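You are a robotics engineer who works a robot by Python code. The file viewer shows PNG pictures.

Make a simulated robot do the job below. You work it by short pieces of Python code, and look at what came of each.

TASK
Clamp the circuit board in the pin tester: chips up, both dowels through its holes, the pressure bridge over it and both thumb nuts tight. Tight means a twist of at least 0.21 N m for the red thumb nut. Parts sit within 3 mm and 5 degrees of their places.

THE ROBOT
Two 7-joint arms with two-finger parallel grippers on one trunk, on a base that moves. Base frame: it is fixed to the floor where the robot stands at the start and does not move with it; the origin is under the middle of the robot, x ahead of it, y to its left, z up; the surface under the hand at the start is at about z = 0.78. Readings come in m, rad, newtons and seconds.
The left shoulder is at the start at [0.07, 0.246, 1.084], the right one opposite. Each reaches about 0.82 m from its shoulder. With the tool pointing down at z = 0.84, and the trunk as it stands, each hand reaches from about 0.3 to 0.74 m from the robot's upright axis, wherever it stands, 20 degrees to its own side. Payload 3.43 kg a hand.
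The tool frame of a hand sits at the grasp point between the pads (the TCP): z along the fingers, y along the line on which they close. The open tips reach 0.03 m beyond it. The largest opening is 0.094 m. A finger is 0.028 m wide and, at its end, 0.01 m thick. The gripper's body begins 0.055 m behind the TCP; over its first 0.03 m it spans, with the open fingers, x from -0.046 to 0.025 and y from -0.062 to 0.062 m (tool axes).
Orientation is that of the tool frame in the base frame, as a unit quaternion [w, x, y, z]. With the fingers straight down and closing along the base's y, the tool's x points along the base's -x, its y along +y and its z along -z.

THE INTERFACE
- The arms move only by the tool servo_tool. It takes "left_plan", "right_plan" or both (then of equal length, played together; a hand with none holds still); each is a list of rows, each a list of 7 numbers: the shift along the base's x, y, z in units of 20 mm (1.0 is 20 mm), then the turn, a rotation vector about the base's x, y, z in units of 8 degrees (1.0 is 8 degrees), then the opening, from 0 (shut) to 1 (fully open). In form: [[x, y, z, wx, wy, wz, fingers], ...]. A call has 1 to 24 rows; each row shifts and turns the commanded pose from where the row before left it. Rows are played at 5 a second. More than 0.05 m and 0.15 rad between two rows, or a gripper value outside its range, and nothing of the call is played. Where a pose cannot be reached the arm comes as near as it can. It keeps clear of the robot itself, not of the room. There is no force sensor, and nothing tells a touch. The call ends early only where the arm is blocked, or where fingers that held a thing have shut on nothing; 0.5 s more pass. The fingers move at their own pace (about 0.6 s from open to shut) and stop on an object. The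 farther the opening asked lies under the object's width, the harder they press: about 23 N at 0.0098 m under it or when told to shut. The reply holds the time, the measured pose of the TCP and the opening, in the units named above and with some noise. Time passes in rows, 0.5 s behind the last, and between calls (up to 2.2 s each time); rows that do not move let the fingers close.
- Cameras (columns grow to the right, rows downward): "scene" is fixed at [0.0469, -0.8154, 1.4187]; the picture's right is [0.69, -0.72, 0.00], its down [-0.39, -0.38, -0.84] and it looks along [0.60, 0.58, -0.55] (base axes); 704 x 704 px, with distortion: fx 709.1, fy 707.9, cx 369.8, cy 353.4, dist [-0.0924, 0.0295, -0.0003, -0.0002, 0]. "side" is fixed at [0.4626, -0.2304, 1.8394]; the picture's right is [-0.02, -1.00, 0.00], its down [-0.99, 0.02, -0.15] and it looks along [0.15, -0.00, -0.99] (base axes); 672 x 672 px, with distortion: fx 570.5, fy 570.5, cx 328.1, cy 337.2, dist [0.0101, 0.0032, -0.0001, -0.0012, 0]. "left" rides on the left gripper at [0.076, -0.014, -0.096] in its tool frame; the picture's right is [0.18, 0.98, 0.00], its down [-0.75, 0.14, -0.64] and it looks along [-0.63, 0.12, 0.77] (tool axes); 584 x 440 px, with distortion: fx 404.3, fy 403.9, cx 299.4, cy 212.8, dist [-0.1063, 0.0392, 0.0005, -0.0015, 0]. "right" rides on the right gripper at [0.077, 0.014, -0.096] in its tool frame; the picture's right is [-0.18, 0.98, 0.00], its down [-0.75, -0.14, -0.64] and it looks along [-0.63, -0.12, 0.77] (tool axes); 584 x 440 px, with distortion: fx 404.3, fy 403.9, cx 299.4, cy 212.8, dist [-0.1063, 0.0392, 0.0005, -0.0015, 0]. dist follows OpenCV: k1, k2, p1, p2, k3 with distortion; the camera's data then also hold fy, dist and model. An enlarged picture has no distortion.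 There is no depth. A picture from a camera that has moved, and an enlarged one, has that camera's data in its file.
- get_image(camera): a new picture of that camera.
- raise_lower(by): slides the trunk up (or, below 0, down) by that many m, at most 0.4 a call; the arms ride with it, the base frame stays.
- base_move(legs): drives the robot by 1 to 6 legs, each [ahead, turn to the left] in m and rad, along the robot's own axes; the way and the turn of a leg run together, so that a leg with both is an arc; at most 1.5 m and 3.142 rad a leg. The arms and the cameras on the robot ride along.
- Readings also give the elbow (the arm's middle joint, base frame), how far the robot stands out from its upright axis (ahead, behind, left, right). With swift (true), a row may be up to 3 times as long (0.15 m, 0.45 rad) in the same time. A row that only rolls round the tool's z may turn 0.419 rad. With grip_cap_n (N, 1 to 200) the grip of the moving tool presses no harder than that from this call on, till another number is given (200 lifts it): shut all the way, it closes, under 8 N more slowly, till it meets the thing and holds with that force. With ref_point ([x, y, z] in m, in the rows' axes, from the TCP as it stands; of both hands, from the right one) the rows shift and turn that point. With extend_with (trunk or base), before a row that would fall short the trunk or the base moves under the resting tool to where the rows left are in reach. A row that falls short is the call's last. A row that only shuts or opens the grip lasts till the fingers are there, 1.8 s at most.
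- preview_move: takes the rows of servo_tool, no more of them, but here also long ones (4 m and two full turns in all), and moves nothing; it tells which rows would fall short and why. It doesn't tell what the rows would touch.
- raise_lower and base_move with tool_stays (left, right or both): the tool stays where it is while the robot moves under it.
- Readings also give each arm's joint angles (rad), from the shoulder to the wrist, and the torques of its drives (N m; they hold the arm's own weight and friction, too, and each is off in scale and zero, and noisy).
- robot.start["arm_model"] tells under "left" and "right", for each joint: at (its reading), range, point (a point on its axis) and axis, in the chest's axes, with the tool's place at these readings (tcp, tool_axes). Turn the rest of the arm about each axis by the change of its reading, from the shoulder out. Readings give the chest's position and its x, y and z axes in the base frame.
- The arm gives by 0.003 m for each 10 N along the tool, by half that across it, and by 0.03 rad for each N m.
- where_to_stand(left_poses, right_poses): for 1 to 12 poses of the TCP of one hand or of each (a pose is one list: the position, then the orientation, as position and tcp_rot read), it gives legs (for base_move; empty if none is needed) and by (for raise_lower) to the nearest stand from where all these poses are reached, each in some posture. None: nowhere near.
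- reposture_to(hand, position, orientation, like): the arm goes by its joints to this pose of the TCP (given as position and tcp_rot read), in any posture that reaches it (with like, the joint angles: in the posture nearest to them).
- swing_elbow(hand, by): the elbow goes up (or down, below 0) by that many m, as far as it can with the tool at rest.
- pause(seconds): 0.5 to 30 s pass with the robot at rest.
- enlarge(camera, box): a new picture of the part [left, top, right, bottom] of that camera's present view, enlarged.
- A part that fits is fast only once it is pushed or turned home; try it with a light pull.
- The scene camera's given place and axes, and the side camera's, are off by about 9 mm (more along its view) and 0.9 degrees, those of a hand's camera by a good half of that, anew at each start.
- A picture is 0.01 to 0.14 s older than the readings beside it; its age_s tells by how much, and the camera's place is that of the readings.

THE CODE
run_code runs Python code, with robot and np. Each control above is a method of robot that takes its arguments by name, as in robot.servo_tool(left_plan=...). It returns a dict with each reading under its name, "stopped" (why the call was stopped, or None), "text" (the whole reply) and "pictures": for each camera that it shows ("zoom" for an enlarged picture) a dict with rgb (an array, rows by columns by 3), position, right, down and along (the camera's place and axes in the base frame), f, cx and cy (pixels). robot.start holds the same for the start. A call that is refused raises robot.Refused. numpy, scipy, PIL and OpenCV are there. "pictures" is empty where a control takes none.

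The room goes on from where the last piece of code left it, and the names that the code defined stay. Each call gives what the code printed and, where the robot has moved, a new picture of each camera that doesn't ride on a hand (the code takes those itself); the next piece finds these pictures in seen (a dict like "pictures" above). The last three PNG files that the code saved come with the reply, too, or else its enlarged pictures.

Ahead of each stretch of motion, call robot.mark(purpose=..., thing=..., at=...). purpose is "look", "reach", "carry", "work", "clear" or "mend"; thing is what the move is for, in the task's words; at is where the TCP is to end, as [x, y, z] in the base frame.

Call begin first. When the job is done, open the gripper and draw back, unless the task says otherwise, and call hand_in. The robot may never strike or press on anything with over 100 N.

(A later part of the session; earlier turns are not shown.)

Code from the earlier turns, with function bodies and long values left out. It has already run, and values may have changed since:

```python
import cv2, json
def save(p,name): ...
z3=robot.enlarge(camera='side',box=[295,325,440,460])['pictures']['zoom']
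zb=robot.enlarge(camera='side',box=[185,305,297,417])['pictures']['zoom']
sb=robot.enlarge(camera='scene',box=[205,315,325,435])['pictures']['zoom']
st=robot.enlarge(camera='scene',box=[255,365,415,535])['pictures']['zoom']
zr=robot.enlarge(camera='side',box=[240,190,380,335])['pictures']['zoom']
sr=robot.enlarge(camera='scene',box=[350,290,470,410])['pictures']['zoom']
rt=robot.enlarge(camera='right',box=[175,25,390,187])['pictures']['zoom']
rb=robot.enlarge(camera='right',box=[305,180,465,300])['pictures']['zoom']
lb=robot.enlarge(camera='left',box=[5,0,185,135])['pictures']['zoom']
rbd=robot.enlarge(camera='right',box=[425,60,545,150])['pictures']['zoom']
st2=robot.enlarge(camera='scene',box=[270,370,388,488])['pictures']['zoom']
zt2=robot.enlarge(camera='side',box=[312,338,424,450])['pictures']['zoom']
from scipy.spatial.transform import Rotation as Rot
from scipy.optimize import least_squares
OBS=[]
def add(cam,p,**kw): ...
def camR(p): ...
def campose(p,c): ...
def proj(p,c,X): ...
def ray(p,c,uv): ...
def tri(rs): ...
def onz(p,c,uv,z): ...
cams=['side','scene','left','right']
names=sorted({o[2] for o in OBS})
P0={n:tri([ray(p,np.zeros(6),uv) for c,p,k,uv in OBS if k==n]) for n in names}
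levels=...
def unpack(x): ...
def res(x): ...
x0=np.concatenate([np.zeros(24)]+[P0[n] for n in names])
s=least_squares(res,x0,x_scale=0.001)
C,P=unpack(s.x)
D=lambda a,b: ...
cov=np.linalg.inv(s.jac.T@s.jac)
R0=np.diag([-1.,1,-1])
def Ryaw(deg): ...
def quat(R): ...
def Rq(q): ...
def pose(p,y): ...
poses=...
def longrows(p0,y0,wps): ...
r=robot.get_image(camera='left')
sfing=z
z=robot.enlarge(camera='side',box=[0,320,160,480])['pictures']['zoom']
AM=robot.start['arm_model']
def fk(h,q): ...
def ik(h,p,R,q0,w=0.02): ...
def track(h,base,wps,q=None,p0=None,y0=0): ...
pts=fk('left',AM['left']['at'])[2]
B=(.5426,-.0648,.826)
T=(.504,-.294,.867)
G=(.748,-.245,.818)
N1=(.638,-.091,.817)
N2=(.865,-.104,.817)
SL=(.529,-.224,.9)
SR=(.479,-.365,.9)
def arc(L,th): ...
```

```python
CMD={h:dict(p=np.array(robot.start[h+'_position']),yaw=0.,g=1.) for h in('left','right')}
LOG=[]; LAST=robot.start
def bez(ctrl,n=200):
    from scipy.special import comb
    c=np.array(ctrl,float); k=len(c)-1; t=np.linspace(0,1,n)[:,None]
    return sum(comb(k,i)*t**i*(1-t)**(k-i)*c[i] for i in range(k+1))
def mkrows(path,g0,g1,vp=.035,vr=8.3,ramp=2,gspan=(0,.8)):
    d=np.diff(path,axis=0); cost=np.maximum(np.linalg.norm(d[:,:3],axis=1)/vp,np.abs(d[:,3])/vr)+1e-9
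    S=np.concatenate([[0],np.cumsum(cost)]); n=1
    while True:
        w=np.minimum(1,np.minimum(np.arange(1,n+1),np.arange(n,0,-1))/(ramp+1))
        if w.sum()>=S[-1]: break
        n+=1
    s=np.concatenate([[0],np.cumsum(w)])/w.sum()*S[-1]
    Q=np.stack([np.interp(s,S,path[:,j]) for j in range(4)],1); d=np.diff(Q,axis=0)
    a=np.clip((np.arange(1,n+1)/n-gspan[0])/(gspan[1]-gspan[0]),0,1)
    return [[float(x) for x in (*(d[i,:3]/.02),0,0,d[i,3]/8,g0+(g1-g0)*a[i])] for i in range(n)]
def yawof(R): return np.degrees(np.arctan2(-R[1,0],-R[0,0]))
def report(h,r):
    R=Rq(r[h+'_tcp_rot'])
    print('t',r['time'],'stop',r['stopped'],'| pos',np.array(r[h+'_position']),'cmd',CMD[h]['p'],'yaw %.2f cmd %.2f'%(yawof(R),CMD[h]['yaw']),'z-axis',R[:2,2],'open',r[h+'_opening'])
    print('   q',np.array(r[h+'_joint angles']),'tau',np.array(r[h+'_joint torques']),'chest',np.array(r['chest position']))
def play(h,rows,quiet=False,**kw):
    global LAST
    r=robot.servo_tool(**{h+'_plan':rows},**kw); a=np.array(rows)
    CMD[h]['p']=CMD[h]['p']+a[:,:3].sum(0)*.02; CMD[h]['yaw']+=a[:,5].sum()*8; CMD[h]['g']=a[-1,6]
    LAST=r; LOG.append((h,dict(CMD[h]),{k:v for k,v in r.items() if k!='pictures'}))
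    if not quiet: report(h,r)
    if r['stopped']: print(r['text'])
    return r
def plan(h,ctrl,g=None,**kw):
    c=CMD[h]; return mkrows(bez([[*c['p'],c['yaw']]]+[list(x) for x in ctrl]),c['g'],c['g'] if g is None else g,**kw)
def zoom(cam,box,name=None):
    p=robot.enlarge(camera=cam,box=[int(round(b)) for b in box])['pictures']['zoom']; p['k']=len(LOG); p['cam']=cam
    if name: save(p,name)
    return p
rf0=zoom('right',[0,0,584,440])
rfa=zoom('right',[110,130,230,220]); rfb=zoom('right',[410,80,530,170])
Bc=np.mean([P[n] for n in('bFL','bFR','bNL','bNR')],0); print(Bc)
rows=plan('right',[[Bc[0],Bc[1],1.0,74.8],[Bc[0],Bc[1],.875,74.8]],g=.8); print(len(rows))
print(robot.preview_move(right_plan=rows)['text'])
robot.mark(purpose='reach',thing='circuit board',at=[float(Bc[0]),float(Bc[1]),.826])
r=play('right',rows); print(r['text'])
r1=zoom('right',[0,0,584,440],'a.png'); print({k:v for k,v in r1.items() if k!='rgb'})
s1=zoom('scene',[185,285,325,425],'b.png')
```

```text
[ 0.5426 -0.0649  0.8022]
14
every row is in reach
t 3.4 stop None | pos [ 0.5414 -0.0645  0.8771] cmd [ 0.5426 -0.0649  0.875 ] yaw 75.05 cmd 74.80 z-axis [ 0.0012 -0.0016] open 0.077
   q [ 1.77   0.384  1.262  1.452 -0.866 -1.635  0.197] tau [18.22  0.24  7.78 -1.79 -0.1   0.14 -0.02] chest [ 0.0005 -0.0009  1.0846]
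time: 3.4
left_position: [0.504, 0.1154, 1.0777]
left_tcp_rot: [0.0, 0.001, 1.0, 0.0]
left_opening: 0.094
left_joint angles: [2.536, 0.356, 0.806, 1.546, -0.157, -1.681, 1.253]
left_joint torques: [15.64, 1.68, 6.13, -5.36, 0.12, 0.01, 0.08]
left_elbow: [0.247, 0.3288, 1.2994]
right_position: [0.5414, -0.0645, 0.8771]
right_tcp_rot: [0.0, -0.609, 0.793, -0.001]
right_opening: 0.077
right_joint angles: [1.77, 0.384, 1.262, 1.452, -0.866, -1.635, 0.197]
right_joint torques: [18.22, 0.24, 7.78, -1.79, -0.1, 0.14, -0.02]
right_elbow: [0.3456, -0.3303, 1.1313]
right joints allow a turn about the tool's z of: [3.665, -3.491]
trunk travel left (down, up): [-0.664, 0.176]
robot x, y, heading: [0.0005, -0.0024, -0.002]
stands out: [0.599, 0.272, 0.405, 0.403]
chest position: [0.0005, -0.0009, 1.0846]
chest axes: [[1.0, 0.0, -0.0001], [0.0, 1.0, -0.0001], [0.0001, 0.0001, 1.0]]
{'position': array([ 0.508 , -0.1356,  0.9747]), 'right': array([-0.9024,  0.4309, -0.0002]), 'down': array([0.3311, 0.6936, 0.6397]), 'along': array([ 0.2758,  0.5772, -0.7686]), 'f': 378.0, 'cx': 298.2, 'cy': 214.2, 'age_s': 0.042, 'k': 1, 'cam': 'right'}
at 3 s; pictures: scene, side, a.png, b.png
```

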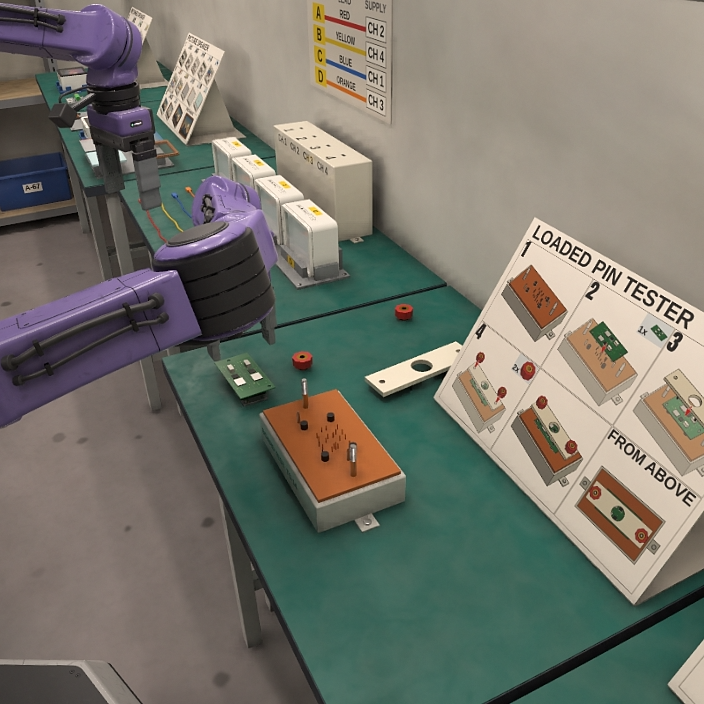

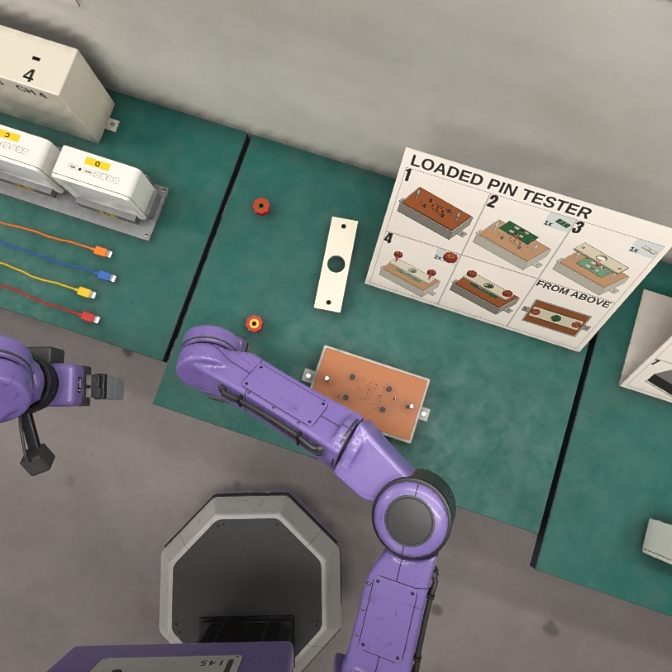

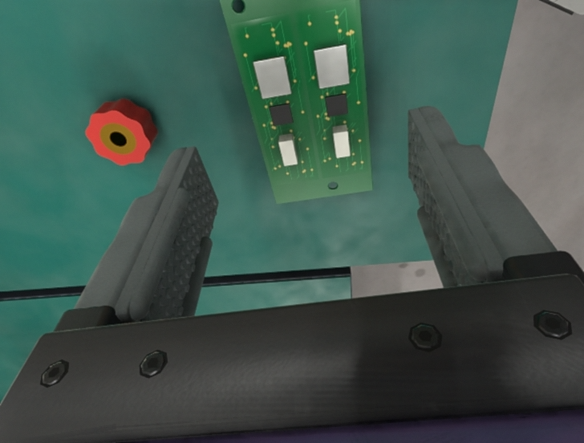

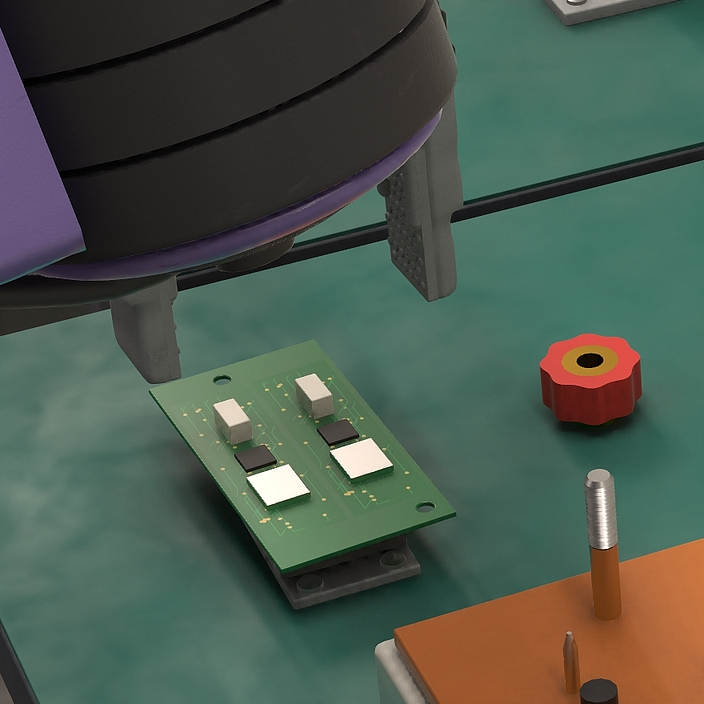

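```python
r1a=zoom('right',[160,0,440,211],'a.png')
r1b=zoom('right',[70,80,230,200],'b.png')
r1c=zoom('right',[340,90,500,210],'c.png')
print(r1a['position'],r1b['position'],r1c['position'])
for n in ['bFL','bNL','hL','hR']: print(n,proj(r1a,C['right'],P[n]))
print(proj(r1b,C['right'],P['nut1']))
pT=np.array(LAST['right_position']); RT=Rq(LAST['right_tcp_rot'])
for sx in(1,-1):
  for sy in(1,-1):
    X=pT+RT@np.array([.014*sx,.0385*sy,.03]); print(sx,sy,proj(r1a,C['right'],X),proj(r1b,C['right'],X),proj(r1c,C['right'],X),proj(s1,C['scene'],X))
```

```text
[ 0.508  -0.1356  0.9747] [ 0.508  -0.1356  0.9747] [ 0.508  -0.1356  0.9747]
bFL [223.1327 421.5854]
bNL [428.93  391.778]
hL [343.0704 382.6439]
hR [132.1682  -5.7137]
[115.4595 199.9429]
1 1 [508.2436 205.7796] [1201.3546   69.4185] [238.3649  31.4971] [174.5249 387.3226]
1 -1 [ 60.4128 283.5318] [428.9142 203.5294] [-540.6539  166.7501] [417.7299 312.2968]
-1 1 [510.4808 348.2636] [1205.2135  315.182 ] [242.2567 279.3536] [140.0419 342.2838]
-1 -1 [112.1564 409.1768] [518.1642 420.248 ] [-450.6438  385.3144] [379.7859 270.0359]
at 3 s; pictures: a.png, b.png, c.png
```

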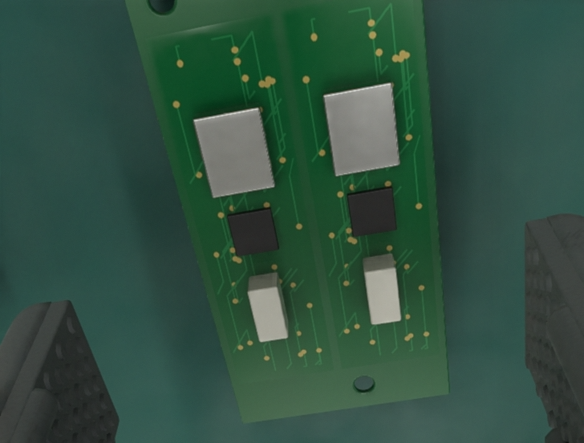

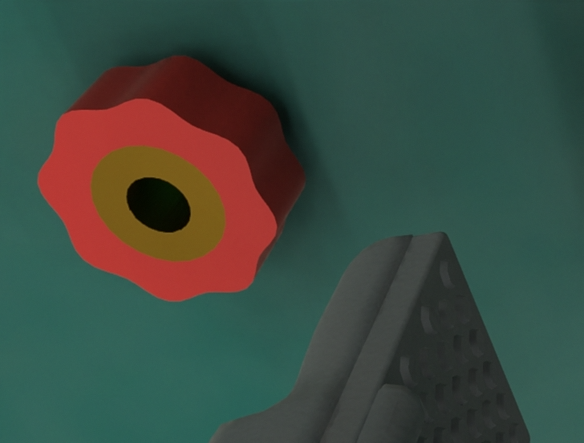

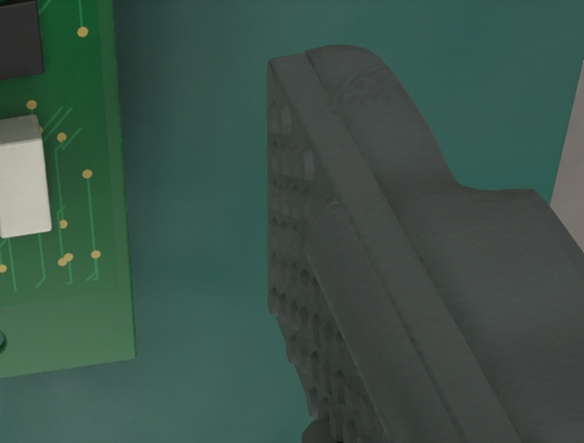

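```python
for c,p,k,uv in OBS: p.setdefault('k',0)
sfing['k']=0
add('right',r1a,bFL=(244,423),bNL=(449.5,394),hL=(364,384))
add('right',r1,hR=(238,6))
add('right',r1b,nut1=(159,204.5))
def reading(k): return robot.start if k==0 else LOG[k-1][2]
def toolpose(h,k):
    r=reading(k); return np.array(r[h+'_position']),Rq(r[h+'_tcp_rot'])
for h,k,p in [('right',0,rt),('right',1,r1),('left',0,lb)]:
    t,R=toolpose(h,k); print(h,k,(p['position']-t)@R, (R.T@camR(p)).T.ravel())
l1=zoom('left',[0,0,584,440],'c.png'); t,R=toolpose('left',1); print((l1['position']-t)@R)
print([fk('right',reading(k)['right_joint angles'])[0]+reading(k)['chest position'] for k in(0,1)])
save(rfa,'a.png'); save(rfb,'b.png')
```

```text
right 0 [ 0.0766  0.0118 -0.0975] [-0.1846  0.9828  0.0022 -0.7542 -0.1402 -0.6415 -0.6302 -0.1201  0.7671]
right 1 [ 0.0774  0.0138 -0.0975] [-0.1835  0.983  -0.0016 -0.7548 -0.1419 -0.6404 -0.6298 -0.1163  0.768 ]
left 0 [ 0.0772 -0.0148 -0.0989] [ 0.1876  0.9822 -0.0004 -0.7538  0.1437 -0.6412 -0.6297  0.1206  0.7674]
[ 0.0773 -0.0149 -0.0989]
[array([ 0.383 , -0.2496,  1.1414]), array([ 0.5432, -0.0655,  0.8791])]
at 3 s; pictures: c.png, a.png, b.png
```

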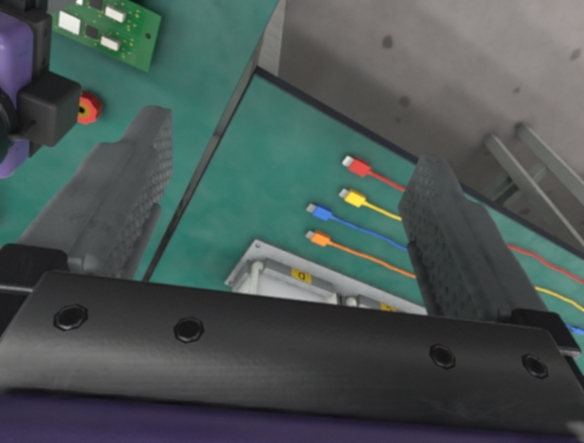

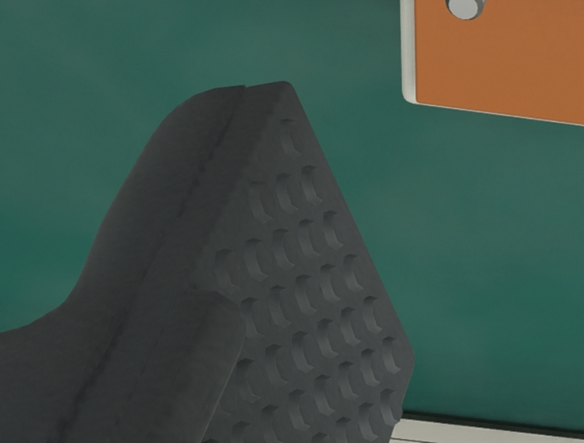

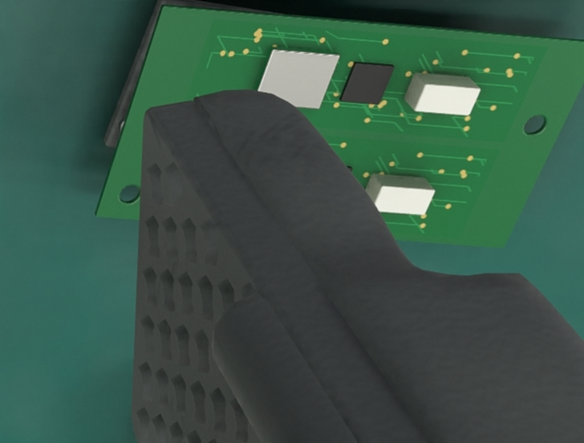

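```python
def orth(R):
    U,_,Vt=np.linalg.svd(R); return U@Vt
MT={'right':(np.array([.077,.0143,-.096]),orth(np.array([[-.184,.983,0],[-.7545,-.141,-.641],[-.63,-.118,.7676]]).T)),
    'left':(np.array([.0764,-.0143,-.096]),orth(np.array([[.184,.983,0],[-.7545,.141,-.641],[-.63,.118,.7676]]).T))}
def tool_from_pic(p,h):
    R=camR(p)@MT[h][1].T; return p['position']-R@MT[h][0],R
TOOL={('right',0):tool_from_pic(rt,'right'),('right',1):tool_from_pic(r1,'right'),('left',0):tool_from_pic(lb,'left')}
FOBS=[] # cam,pic,hand,sx,sy,uv
def addf(cam,p,h,L):
    for sx,sy,uv in L: FOBS.append((cam,p,h,sx,sy,np.array(uv,float)))
addf('right',rfa,'right',[(1,-1,(289,81)),(-1,-1,(416,365))])
addf('right',rfb,'right',[(1,1,(145,108))])
addf('right',r1b,'right',[(1,-1,(445,231)),(-1,-1,(531,438))])
addf('right',r1c,'right',[(1,1,(268,59)),(-1,1,(268,300))])
addf('scene',s1,'right',[(1,-1,(430,302)),(-1,-1,(389,256)),(1,1,(181,380))])
addf('scene',sfing,'right',[(1,1,(212,522)),(-1,1,(316,488))])
class Pars:
    def __init__(s): s.x=[];s.i={};s.pr=[]
    def add(s,n,v,sig=None,mean=None):
        v=np.atleast_1d(np.array(v,float)); s.i[n]=slice(len(s.x),len(s.x)+len(v)); s.x+=list(v)
        if sig is not None: s.pr.append((n,v.copy() if mean is None else np.array(mean),np.array(sig)))
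    def get(s,x): return {n:x[i] for n,i in s.i.items()}
    def prior(s,V): return [(V[n]-m)/g for n,m,g in s.pr]
def rv(v): return cv2.Rodrigues(np.asarray(v,float))[0]
def toolV(V,h,k):
    t,R=TOOL[(h,k)]; d=V.get(('d',h,k),np.zeros(6)); return t+d[:3],rv(d[3:])@R
def camV(V,cam,p):
    c=V[cam]
    if cam in MT:
        t,R=toolV(V,cam,p['k']); t=t+R@MT[cam][0]; R=R@MT[cam][1]
    else:
        t=p['position']; R=p.get('R')
        if R is None: R=p['R']=camR(p)
    return t+R@c[:3],R@rv(c[3:])
def projV(V,cam,p,X):
    t,R=camV(V,cam,p); q=(np.asarray(X)-t)@R
    return np.stack([p['f']*q[...,0]/q[...,2]+p['cx'],p['f']*q[...,1]/q[...,2]+p['cy']],-1)
def rayV(V,cam,p,uv):
    t,R=camV(V,cam,p); d=R@np.array([(uv[0]-p['cx'])/p['f'],(uv[1]-p['cy'])/p['f'],1]); return t,d/np.linalg.norm(d)
def onzV(V,cam,p,uv,z):
    t,d=rayV(V,cam,p,uv); return t+d*(z-t[2])/d[2]
def fingerX(V,h,k,sx,sy):
    t,R=toolV(V,h,k); f=V['fing']; return t+R@np.array([sx*f[0]+f[3],sy*(reading(k)[h+'_opening']/2+f[1]),f[2]])
def solve(verbose=True):
    ps=Pars()
    for c in cams:
        s_=1 if c in('side','scene') else .55
        ps.add(c,C[c],np.array([.005,.005,.008,.009,.009,.009])*s_,np.zeros(6))
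    for (h,k) in TOOL: ps.add(('d',h,k),np.zeros(6),[.0007]*3+[.0015]*3)
    ps.add('fing',[.0135,0,.03,0],[.001,.0007,.0005,.0003])
    for n in names: ps.add(n,P[n])
    def f(x):
        V=ps.get(x); r=ps.prior(V)
        r+=[projV(V,c,p,V[k])-uv for c,p,k,uv in OBS]
        r+=[(projV(V,c,p,fingerX(V,h,p['k'],sx,sy))-uv)/2.5 for c,p,h,sx,sy,uv in FOBS]
        for L in levels:
            zz=np.array([V[n][2] for n in L]); r.append((zz-zz.mean())/1e-4)
        return np.concatenate(r)
    s=least_squares(f,np.array(ps.x),x_scale=.001); V=ps.get(s.x); S=ps.get(np.sqrt(np.diag(np.linalg.inv(s.jac.T@s.jac))))
    print('cost',s.cost,len(s.fun),len(s.x))
    for n in V: print(n,V[n],S[n] if n in cams+['bFL','studL'] else '')
    for c,p,k,uv in OBS:
        e=projV(V,c,p,V[k])-uv
        if np.abs(e).max()>1.5: print(c,k,e)
    for c,p,h,sx,sy,uv in FOBS: print(c,p['k'],sx,sy,projV(V,c,p,fingerX(V,h,p['k'],sx,sy))-uv)
    return V
V=solve()
t,R=toolV(V,'right',1); Bc=np.mean([V[n] for n in('bFL','bFR','bNL','bNR')],0); print(t,yawof(R),R[:,2],Bc,(Bc-t)@R)
for a,b in [('studL','studR'),('ghF','ghN'),('dowL','dowR'),('hL','hR'),('bFL','bFR'),('bNL','bNR'),('bFL','bNL'),('gFL','gFR'),('gFL','gNL')]:
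    d=V[a]-V[b]; print(a,b,np.linalg.norm(d),np.degrees(np.arctan2(d[1],d[0])))
```

```text
cost 36.58460752613615 287 133
side [ 0.0009  0.0037 -0.0041 -0.0094 -0.0055  0.0007] [0.0029 0.0029 0.0024 0.0029 0.0028 0.002 ]
scene [-0.0041  0.0035 -0.0098 -0.0001 -0.0005  0.0041] [0.0018 0.0014 0.0025 0.0013 0.0018 0.0015]
left [-0.0005 -0.0015 -0.001   0.0024  0.0034 -0.0036] [0.0016 0.0017 0.0018 0.0038 0.0037 0.003 ]
right [-0.0021  0.0002  0.0005  0.0009 -0.0026 -0.0001] [0.0003 0.0005 0.0008 0.0018 0.0021 0.0014]
('d', 'right', 0) [-0.      0.0005 -0.     -0.0002 -0.      0.0007] 
('d', 'right', 1) [ 0.0003 -0.0005  0.0001 -0.0003 -0.0003 -0.0003] 
('d', 'left', 0) [-0.0001 -0.     -0.      0.      0.0002  0.0005] 
fing [0.0139 0.0008 0.03   0.0001] 
bFL [ 0.5806 -0.0199  0.8019] [0.0008 0.0008 0.0011]
bFR [ 0.5516 -0.1261  0.8019] 
bNL [ 0.5272 -0.0054  0.8019] 
bNR [ 0.4984 -0.1113  0.8018] 
boltL [ 0.5376 -0.1895  0.7868] 
boltR [ 0.4641 -0.401   0.7868] 
dowL [ 0.4971 -0.2435  0.8508] 
dowR [ 0.4906 -0.3428  0.8508] 
gC [ 0.7454 -0.246   0.8015] 
gFL [ 0.8379 -0.2404  0.8015] 
gFR [ 0.8279 -0.2889  0.8015] 
gNL [ 0.6629 -0.2029  0.8015] 
gNR [ 0.6525 -0.2516  0.8015] 
ghF [ 0.8186 -0.2617  0.8015] 
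ghN [ 0.6722 -0.2302  0.8015] 
hL [ 0.5464 -0.0178  0.8019] 
hR [ 0.547  -0.1174  0.8019] 
nut1 [ 0.635  -0.0917  0.8005] 
nut2 [ 0.8626 -0.1052  0.8005] 
pFL [ 0.5839 -0.2246  0.8314] 
pFR [ 0.5212 -0.4028  0.8315] 
pNL [ 0.4809 -0.1887  0.8315] 
pNR [ 0.4187 -0.3668  0.8314] 
studL [ 0.5259 -0.2251  0.8775] [0.0007 0.0006 0.001 ]
studR [ 0.4763 -0.3662  0.8775] 
sup1 [ 0.53   -0.2699  0.8408] 
sup2 [ 0.5076 -0.3338  0.8408] 
sup3 [ 0.4944 -0.2573  0.8408] 
sup4 [ 0.4719 -0.3214  0.8408] 
scene pNL [-0.0664  1.602 ]
right pFL [-1.9278  0.0212]
scene bNR [-0.3805 -2.0527]
right gNR [1.5377 0.1801]
right 0 1 -1 [-1.1939 -0.2626]
right 0 -1 -1 [-0.2033 -2.6741]
right 0 1 1 [1.04   0.1487]
right 1 1 -1 [0.8563 0.1414]
right 1 -1 -1 [1.0512 3.4682]
right 1 1 1 [-1.0496  0.0971]
right 1 -1 1 [-0.2411  0.2478]
scene 1 1 -1 [-1.4871  0.1249]
scene 1 -1 -1 [1.9125 4.7015]
scene 1 1 1 [ 0.5373 -1.9578]
scene 0 1 1 [0.8314 1.0173]
scene 0 -1 1 [ 1.106  -2.5915]
[ 0.5419 -0.0655  0.8786] 75.05507509314243 [-0.0003 -0.0018 -1.    ] [ 0.5395 -0.0657  0.8019] [0.0007 0.0023 0.0768]
studL studR 0.1495289732644011 70.64966456075675
ghF ghN 0.14969856274179383 -12.130416774057979
dowL dowR 0.09946400826331821 86.27244827074279
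hL hR 0.09959251118529529 90.38810091840968
bFL bFR 0.11003081016323464 74.74785382411204
bNL bNR 0.10979298173162695 74.78044411378504
bFL bNL 0.05526233458225412 -15.213643983689979
gFL gFR 0.04954201313024153 78.28994015665691
gFL gNL 0.17903054802206442 -12.071541181207431
at 3 s; pictures: none, as the robot has not moved
```

```python
c=CMD['right']; tgt=c['p']+np.array([-.0024,-.0002,.8253-.8786])
rows=plan('right',[[tgt[0],tgt[1],c['p'][2]-.02,74.6],[*tgt,74.6]],g=.72,vp=.018)
rows+= [[0,0,0,0,0,0,0.]]
robot.mark(purpose='reach',thing='circuit board',at=[.5395,-.0657,.825])
r=play('right',rows,grip_cap_n=14)
r2=zoom('right',[0,0,584,440],'a.png'); TOOL[('right',2)]=tool_from_pic(r2,'right'); t,R=TOOL[('right',2)]; print(t,yawof(R),R[:,2])
s2=zoom('scene',[185,300,305,420],'b.png')
```

```text
t 5.8 stop None | pos [ 0.5404 -0.0652  0.8229] cmd [ 0.5402 -0.0651  0.8217] yaw 74.47 cmd 74.60 z-axis [-0.002 -0.004] open 0.0553
   q [ 1.681  0.374  1.223  1.442 -0.977 -1.529  0.175] tau [17.97  0.53  7.84 -1.2   0.03  0.13  0.01] chest [ 0.0005 -0.001   1.0845]
[ 0.5391 -0.0663  0.8224] 74.52532511637321 [-0.0011 -0.0014 -1.    ]
at 6 s; pictures: scene, side, a.png, b.png
```

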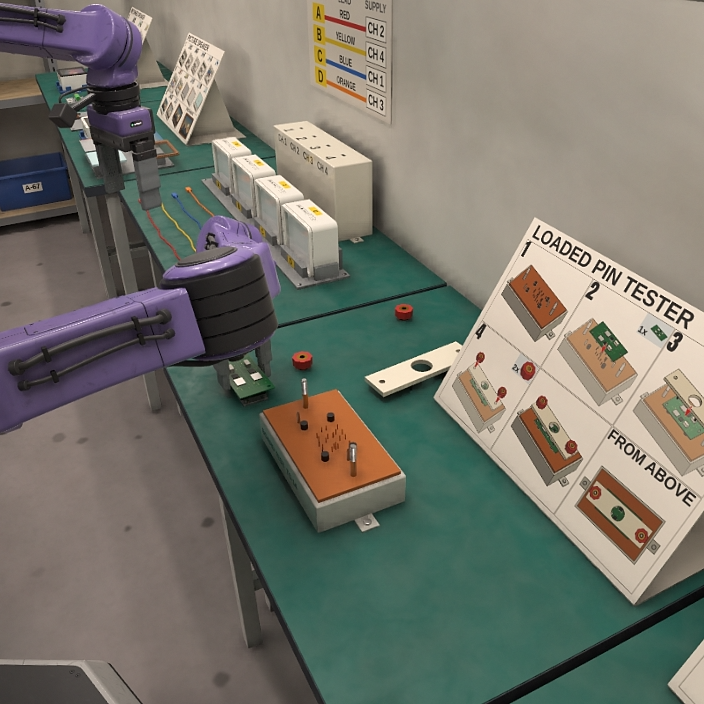

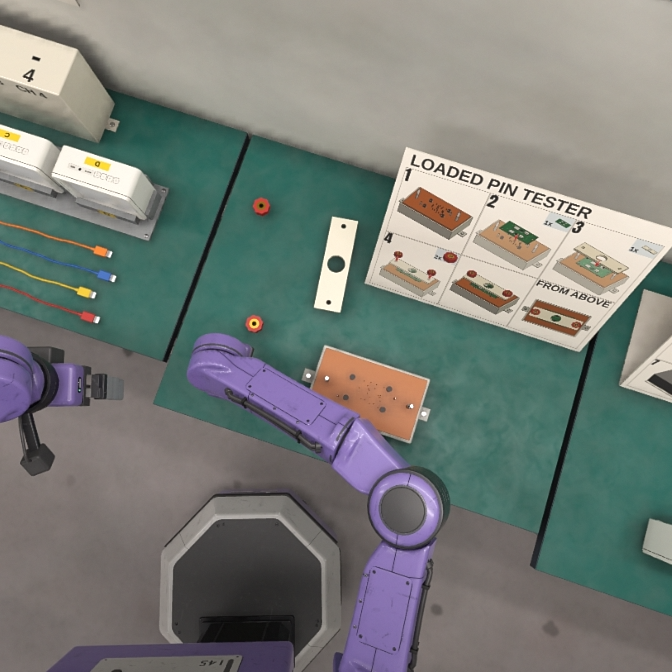

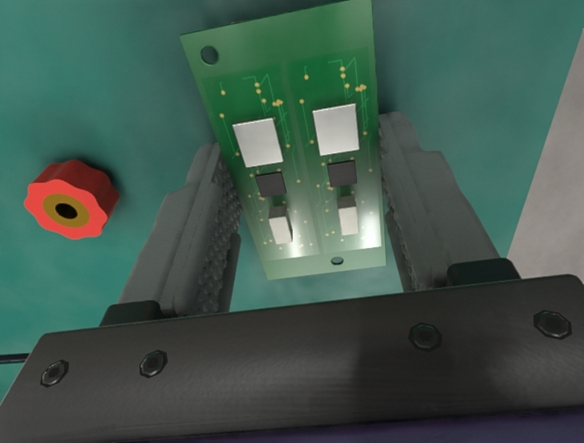

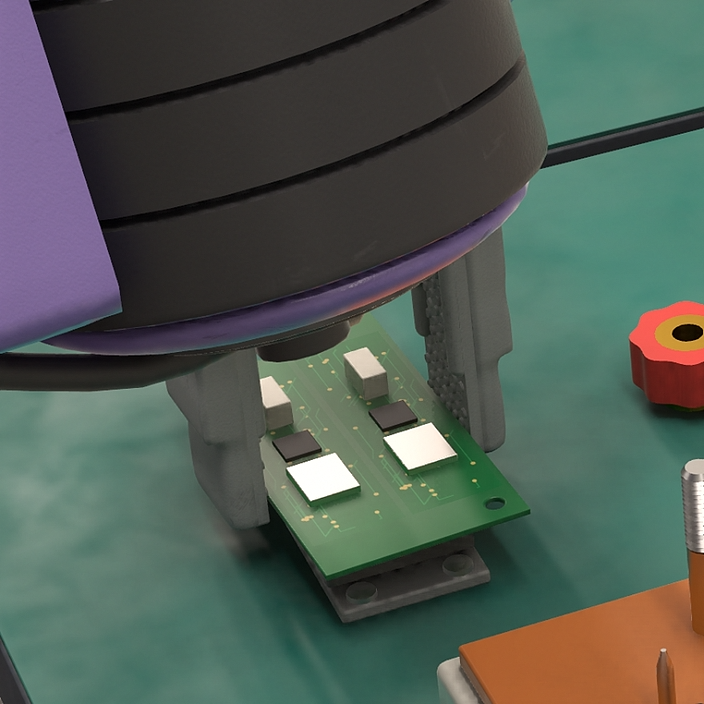

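```python
r2a=zoom('right',[165,0,395,173],'a.png'); r2b=zoom('right',[250,190,410,310],'b.png'); r2c=zoom('right',[0,150,130,248],'c.png')
for n in ['bFR','hR']: print(n,projV(V,'right',r2a,V[n]))
for n in ['bFL','bNL','hL']: print(n,projV(V,'right',r2b,V[n]))
for n in ['bFR','bNR','hR']: print(n,projV(V,'scene',s2,V[n]))
print(projV(V,'right',r2c,V['nut1']))
```

```text
bFR [22.4307 70.6671]
hR [102.7459 125.0721]
bFL [ 62.6702 344.024 ]
bNL [521.3732 285.7964]
hL [329.7526 269.5804]
bFR [531.8125 510.2719]
bNR [329.2799 577.2634]
hR [496.1453 504.1007]
[263.178  275.7655]
at 6 s; pictures: a.png, b.png, c.png
```

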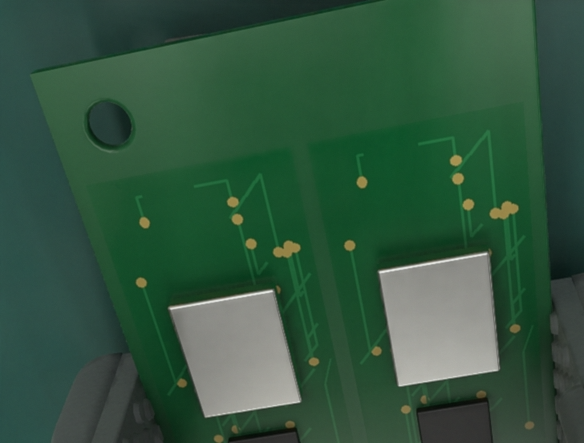

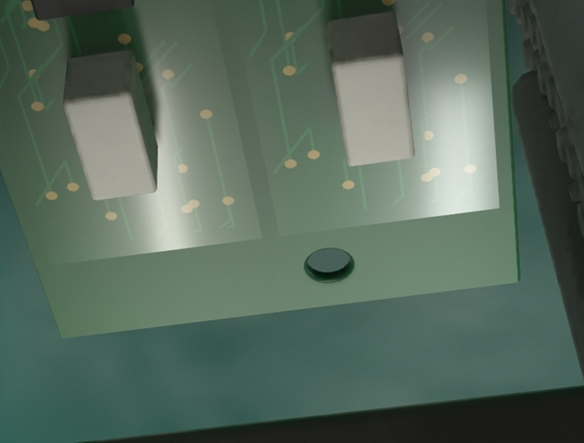

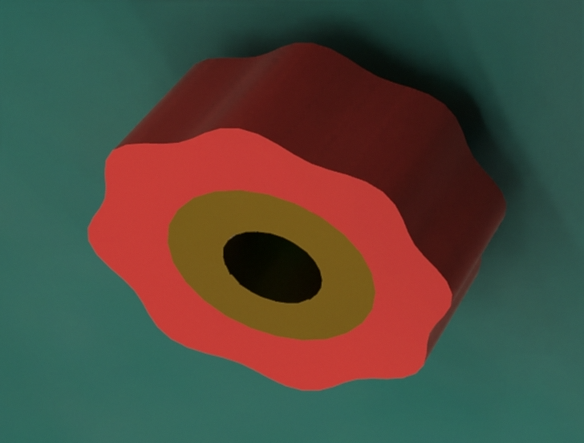

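```python
def Rz(deg): return Rot.from_euler('z',deg,degrees=True).as_matrix()
bn=['bFL','bFR','bNL','bNR','hL','hR']
BM={n:(V[n]-Bc)@Rz(74.77) for n in bn}; print(BM)
for n in bn[:4]: BM[n]=np.array([np.sign(BM[n][0])*.055,np.sign(BM[n][1])*.02755,0])
def pnp(obs,M,t0,R0_,level=None):
    def f(x):
        r=[projV(V,c,p,t0+x[:3]+rv(x[3:])@R0_@M[n])-np.array(uv) for c,p,n,uv in obs]
        if level: r.append(x[3:5]/level)
        return np.concatenate(r)
    s=least_squares(f,np.zeros(6),x_scale=.001); print('res',np.round(s.fun,1),'sd',np.sqrt(np.diag(np.linalg.inv(s.jac.T@s.jac))))
    return t0+s.x[:3],rv(s.x[3:])@R0_
ob=[('right',r2a,'bFR',(31,73)),('right',r2a,'hR',(109,125)),('right',r2b,'bFL',(63,338)),('right',r2b,'bNL',(519,281)),('right',r2b,'hL',(329.5,265.5))]
tb,Rb=pnp(ob,BM,Bc,Rz(74.77),.004)
t,R=toolV(V,'right',2); print(tb,Rot.from_matrix(Rb).as_euler('zyx',degrees=True))
BH=((tb-t)@R,R.T@Rb); print(BH)
print('nut',onzV(V,'right',r2c,(272,267),V['nut1'][2]+tb[2]-Bc[2])-V['nut1'],'board',tb-Bc)
print('scene',onzV(V,'scene',s2,(530,511),.8019)-V['bFR'],onzV(V,'scene',s2,(495,503.5),.8019)-V['hR'])
for sy in (1,-1): print(projV(V,'scene',s2,fingerX(V,'right',2,1,sy)))
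Tc=(V['studL']+V['studR'])/2
print([ (V[n]-Tc)@Rz(70.65+180) for n in('dowL','dowR')])
```

```text
{'bFL': array([ 0.055 , -0.0276,  0.    ]), 'bFR': array([-0.0551, -0.0276, -0.    ]), 'bNL': array([0.0549, 0.0276, 0.    ]), 'bNR': array([-0.0548,  0.0276, -0.    ]), 'hL': array([0.048 , 0.0059, 0.    ]), 'hR': array([-0.0479, -0.0209,  0.    ])}
res [-0.3 -0.9  0.2  0.6  1.4  0.3 -0.8  0.7 -0.4 -0.6 -0.3 -0.1] sd [0.0001 0.0001 0.0003 0.0037 0.0029 0.0016]
[ 0.5395 -0.0651  0.8006] [74.5278 -0.0301 -0.0574]
(array([-0.0014, -0.    ,  0.0218]), array([[-1.    ,  0.    ,  0.0008],
       [ 0.    ,  1.    ,  0.0014],
       [-0.0008,  0.0014, -1.    ]]))
nut [-0.0002  0.0001 -0.0013] board [ 0.      0.0006 -0.0013]
scene [-0.0006  0.      0.    ] [-0.0001  0.0004  0.    ]
[269.73  527.176]
[472.9373 461.7772]
[array([-0.0478, -0.0211, -0.0267]), array([ 0.048 ,  0.0057, -0.0267])]
at 6 s; pictures: none, as the robot has not moved
```

```python
c=CMD['right']; p0=c['p'].copy(); p1=np.array([.5016,-.2938,.92])
def sstep(a): a=np.clip(a,0,1); return a*a*(3-2*a)
i=np.arange(25)
w=np.array([0,.5]+[1]*21+[.5]); yaw=c['yaw']+np.concatenate([[0],np.cumsum(w)])/w.sum()*(-109.35-c['yaw'])
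xy=p0[:2]+(p1-p0)[:2]*sstep((i-3)/19)[:,None]
zz=p0[2]+(.955-p0[2])*sstep(i/9)+(p1[2]-.955)*sstep((i-16)/8)
Q=np.column_stack([xy,zz,yaw]); d=np.diff(Q,axis=0)
rows=[[float(x) for x in (*(e[:3]/.02),0,0,e[3]/8,0)] for e in d]
print(np.abs(d).max(0),robot.preview_move(right_plan=rows)['text'])
robot.mark(purpose='carry',thing='circuit board',at=[.5016,-.2944,.864])
r=play('right',rows)
r3=zoom('right',[0,0,584,440],'a.png'); TOOL[('right',3)]=tool_from_pic(r3,'right'); t,R=TOOL[('right',3)]; print(t,yawof(R),R[:,2])
s3=zoom('scene',[255,335,415,495],'b.png')
```

```text
[0.003  0.018  0.0221 8.3614] every row is in reach
t 11.0 stop None | pos [ 0.5029 -0.2932  0.9215] cmd [ 0.5016 -0.2938  0.92  ] yaw -109.12 cmd -109.35 z-axis [-0.0005 -0.0028] open 0.0553
   q [ 2.506  0.702  0.407  1.799 -0.583 -1.276  2.782] tau [14.36 -5.05  5.6  -4.93  0.1   0.17  0.02] chest [-0.0002  0.0012  1.0855]
[ 0.5019 -0.2961  0.9218] -108.99143400930956 [-0.0012 -0.0019 -1.    ]
at 11 s; pictures: scene, side, a.png, b.png
```

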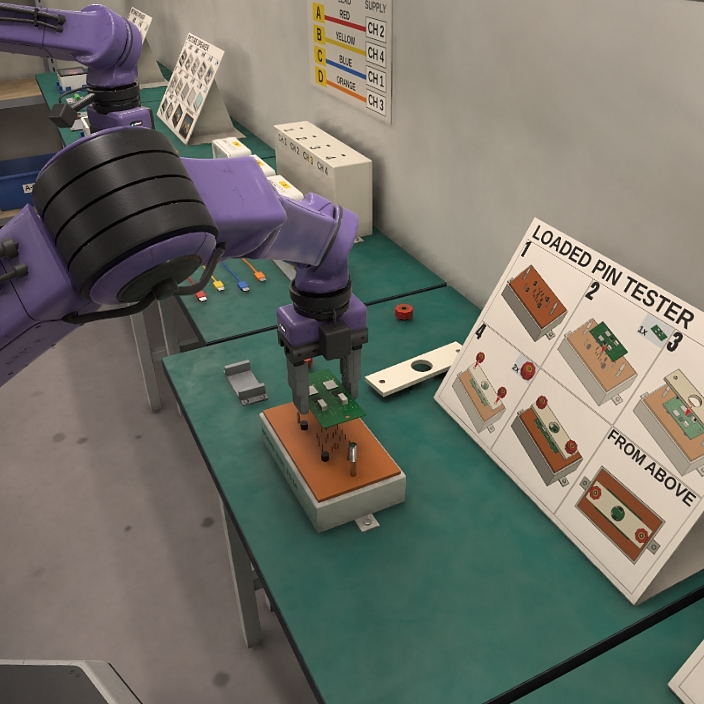

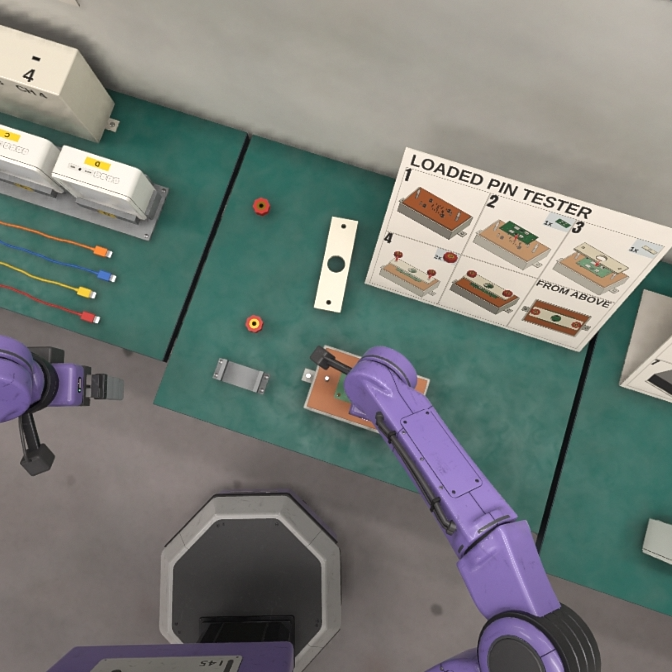

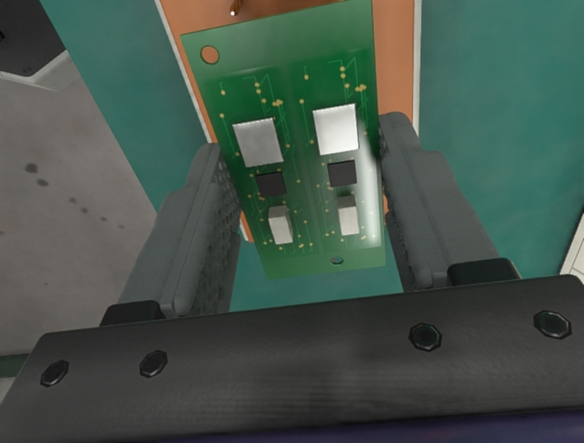

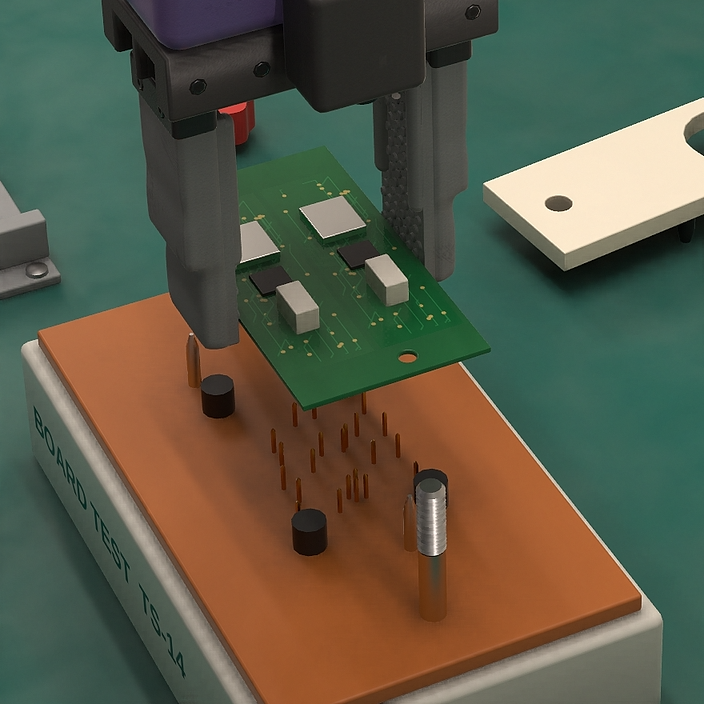

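```python
r3a=zoom('right',[165,0,395,173],'a.png'); s3a=zoom('scene',[270,360,388,478],'b.png'); z3a=zoom('side',[298,335,410,447],'c.png')
t,R=toolV(V,'right',3); tb=t+R@BH[0]; Rb=R@BH[1]
print(projV(V,'right',r3a,V['dowL']))
for n in bn: print(n,projV(V,'scene',s3a,tb+Rb@BM[n]),projV(V,'side',z3a,tb+Rb@BM[n]))
for n in ['dowL','dowR','studL']: print(n,projV(V,'scene',s3a,V[n]),projV(V,'side',z3a,V[n]))
```

```text
[159.3779  11.8714]
bFL [330.6403 406.9822] [600.4627 496.1912]
bFR [120.5266 116.937 ] [216.33   371.4251]
bNL [583.2433 326.3873] [658.9316 303.5021]
bNR [355.3668  50.1367] [277.4541 180.868 ]
hL [470.3104 337.9193] [611.6418 370.8276]
hR [162.0541 125.6025] [248.3757 356.1624]
dowL [169.2537 304.5145] [239.5455 364.074 ]
dowR [465.3778 524.5983] [584.2971 380.1944]
studL [204.8661 116.9829] [173.2063 259.035 ]
at 11 s; pictures: a.png, b.png, c.png
```

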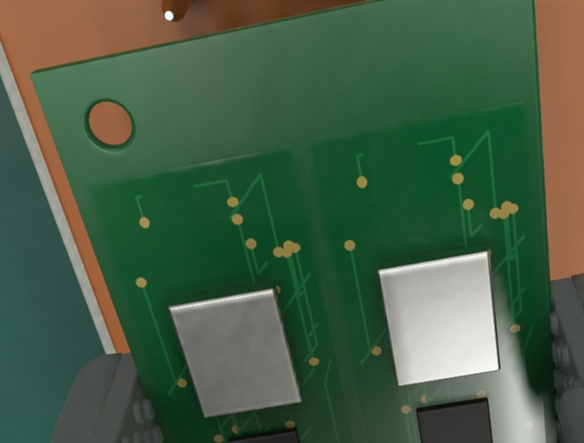

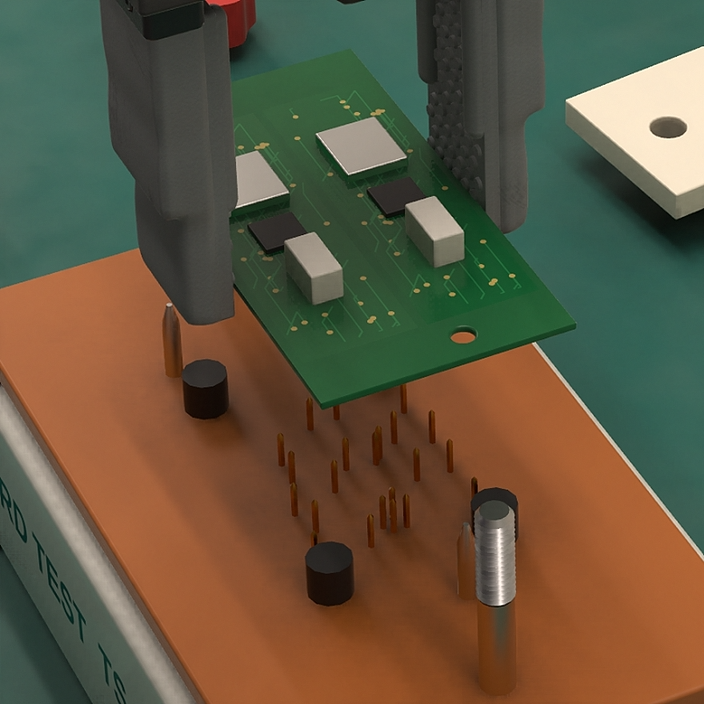

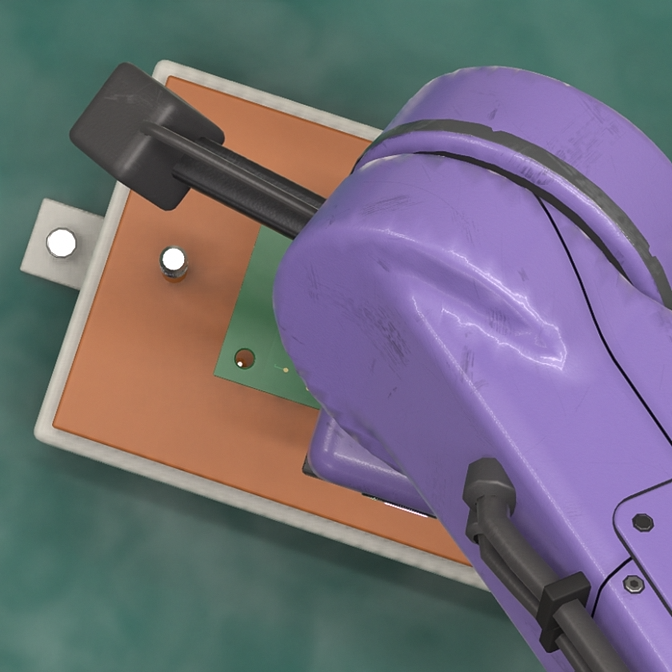

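```python
def fit_hand(h,k,held,M,obs_held,obs_world,sig=(.0015,.002)):
    key=('d',h,k)
    def f(x):
        V[key]=x; t,R=toolV(V,h,k); r=[x[:3]/sig[0],x[3:]/sig[1]]
        r+=[projV(V,c,p,t+R@(held[0]+held[1]@M[n]))-np.array(uv) for c,p,n,uv in obs_held]
        r+=[projV(V,c,p,V[n])-np.array(uv) for c,p,n,uv in obs_world]
        return np.concatenate(r)
    s=least_squares(f,np.zeros(6),x_scale=.001); V[key]=s.x; print('d',s.x,'res',np.round(s.fun,1)); return toolV(V,h,k)
t,R=fit_hand('right',3,BH,BM,[('scene',s3a,'bFL',(323,403)),('scene',s3a,'bNL',(577,324)),('scene',s3a,'bNR',(350,49)),('scene',s3a,'hL',(463,335)),('side',z3a,'hR',(245,358.3)),('side',z3a,'bFR',(213.5,374.5))],[('right',r3a,'dowL',(169,15.7))])
tb=t+R@BH[0]; Rb=R@BH[1]; print(t,yawof(R))
print(tb+Rb@BM['hR']-V['dowL'],tb+Rb@BM['hL']-V['dowR'])
```

```text
d [-0.0007  0.0011  0.0005 -0.0002  0.0017 -0.0008] res [-0.5  0.7  0.3 -0.1  0.8 -0.4  0.5  1.  -0.6 -0.1 -0.5 -1.   0.5  0.2 -0.6  0.5 -1.1 -0.4 -0.6 -0.6]
[ 0.5012 -0.295   0.9223] -109.0375774069331
[-0.0005 -0.0008  0.0496] [ 0.     -0.0009  0.0499]
at 11 s; pictures: none, as the robot has not moved
```

```python
c=CMD['right']; tgt=c['p']+np.array([.00025,.00085,-.0570])
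rows=plan('right',[[tgt[0],tgt[1],c['p'][2]-.015,-109.6],[*tgt,-109.6]],vp=.011,ramp=3); print(len(rows))
r=play('right',rows)
r4=zoom('right',[0,0,584,440],'a.png'); TOOL[('right',4)]=tool_from_pic(r4,'right'); t,R=TOOL[('right',4)]; print(t,yawof(R),R[:,2])
s4=zoom('scene',[270,360,388,478],'b.png')
for n in bn: print(n,projV(V,'scene',s4,np.array([Tc[0],Tc[1],.8424])+Rz(-109.35)@BM[n]))
```

```text
9
t 13.2 stop None | pos [ 0.5035 -0.2951  0.8637] cmd [ 0.5019 -0.2929  0.863 ] yaw -109.47 cmd -109.60 z-axis [-0.0033 -0.0023] open 0.0553
   q [ 2.405  0.637  0.344  1.796 -0.644 -1.082  2.724] tau [14.55 -3.32  5.23 -4.37 -0.13  0.22 -0.02] chest [ 0.0007 -0.      1.0837]
[ 0.5017 -0.2958  0.8642] -109.4775705649353 [-0.0033 -0.0023 -1.    ]
bFL [332.2473 626.0947]
bFR [132.1684 324.8294]
bNL [576.0973 543.8402]
bNR [359.3062 256.1965]
hL [467.2568 555.3175]
hR [172.1553 334.0004]
at 13 s; pictures: scene, side, a.png, b.png
```

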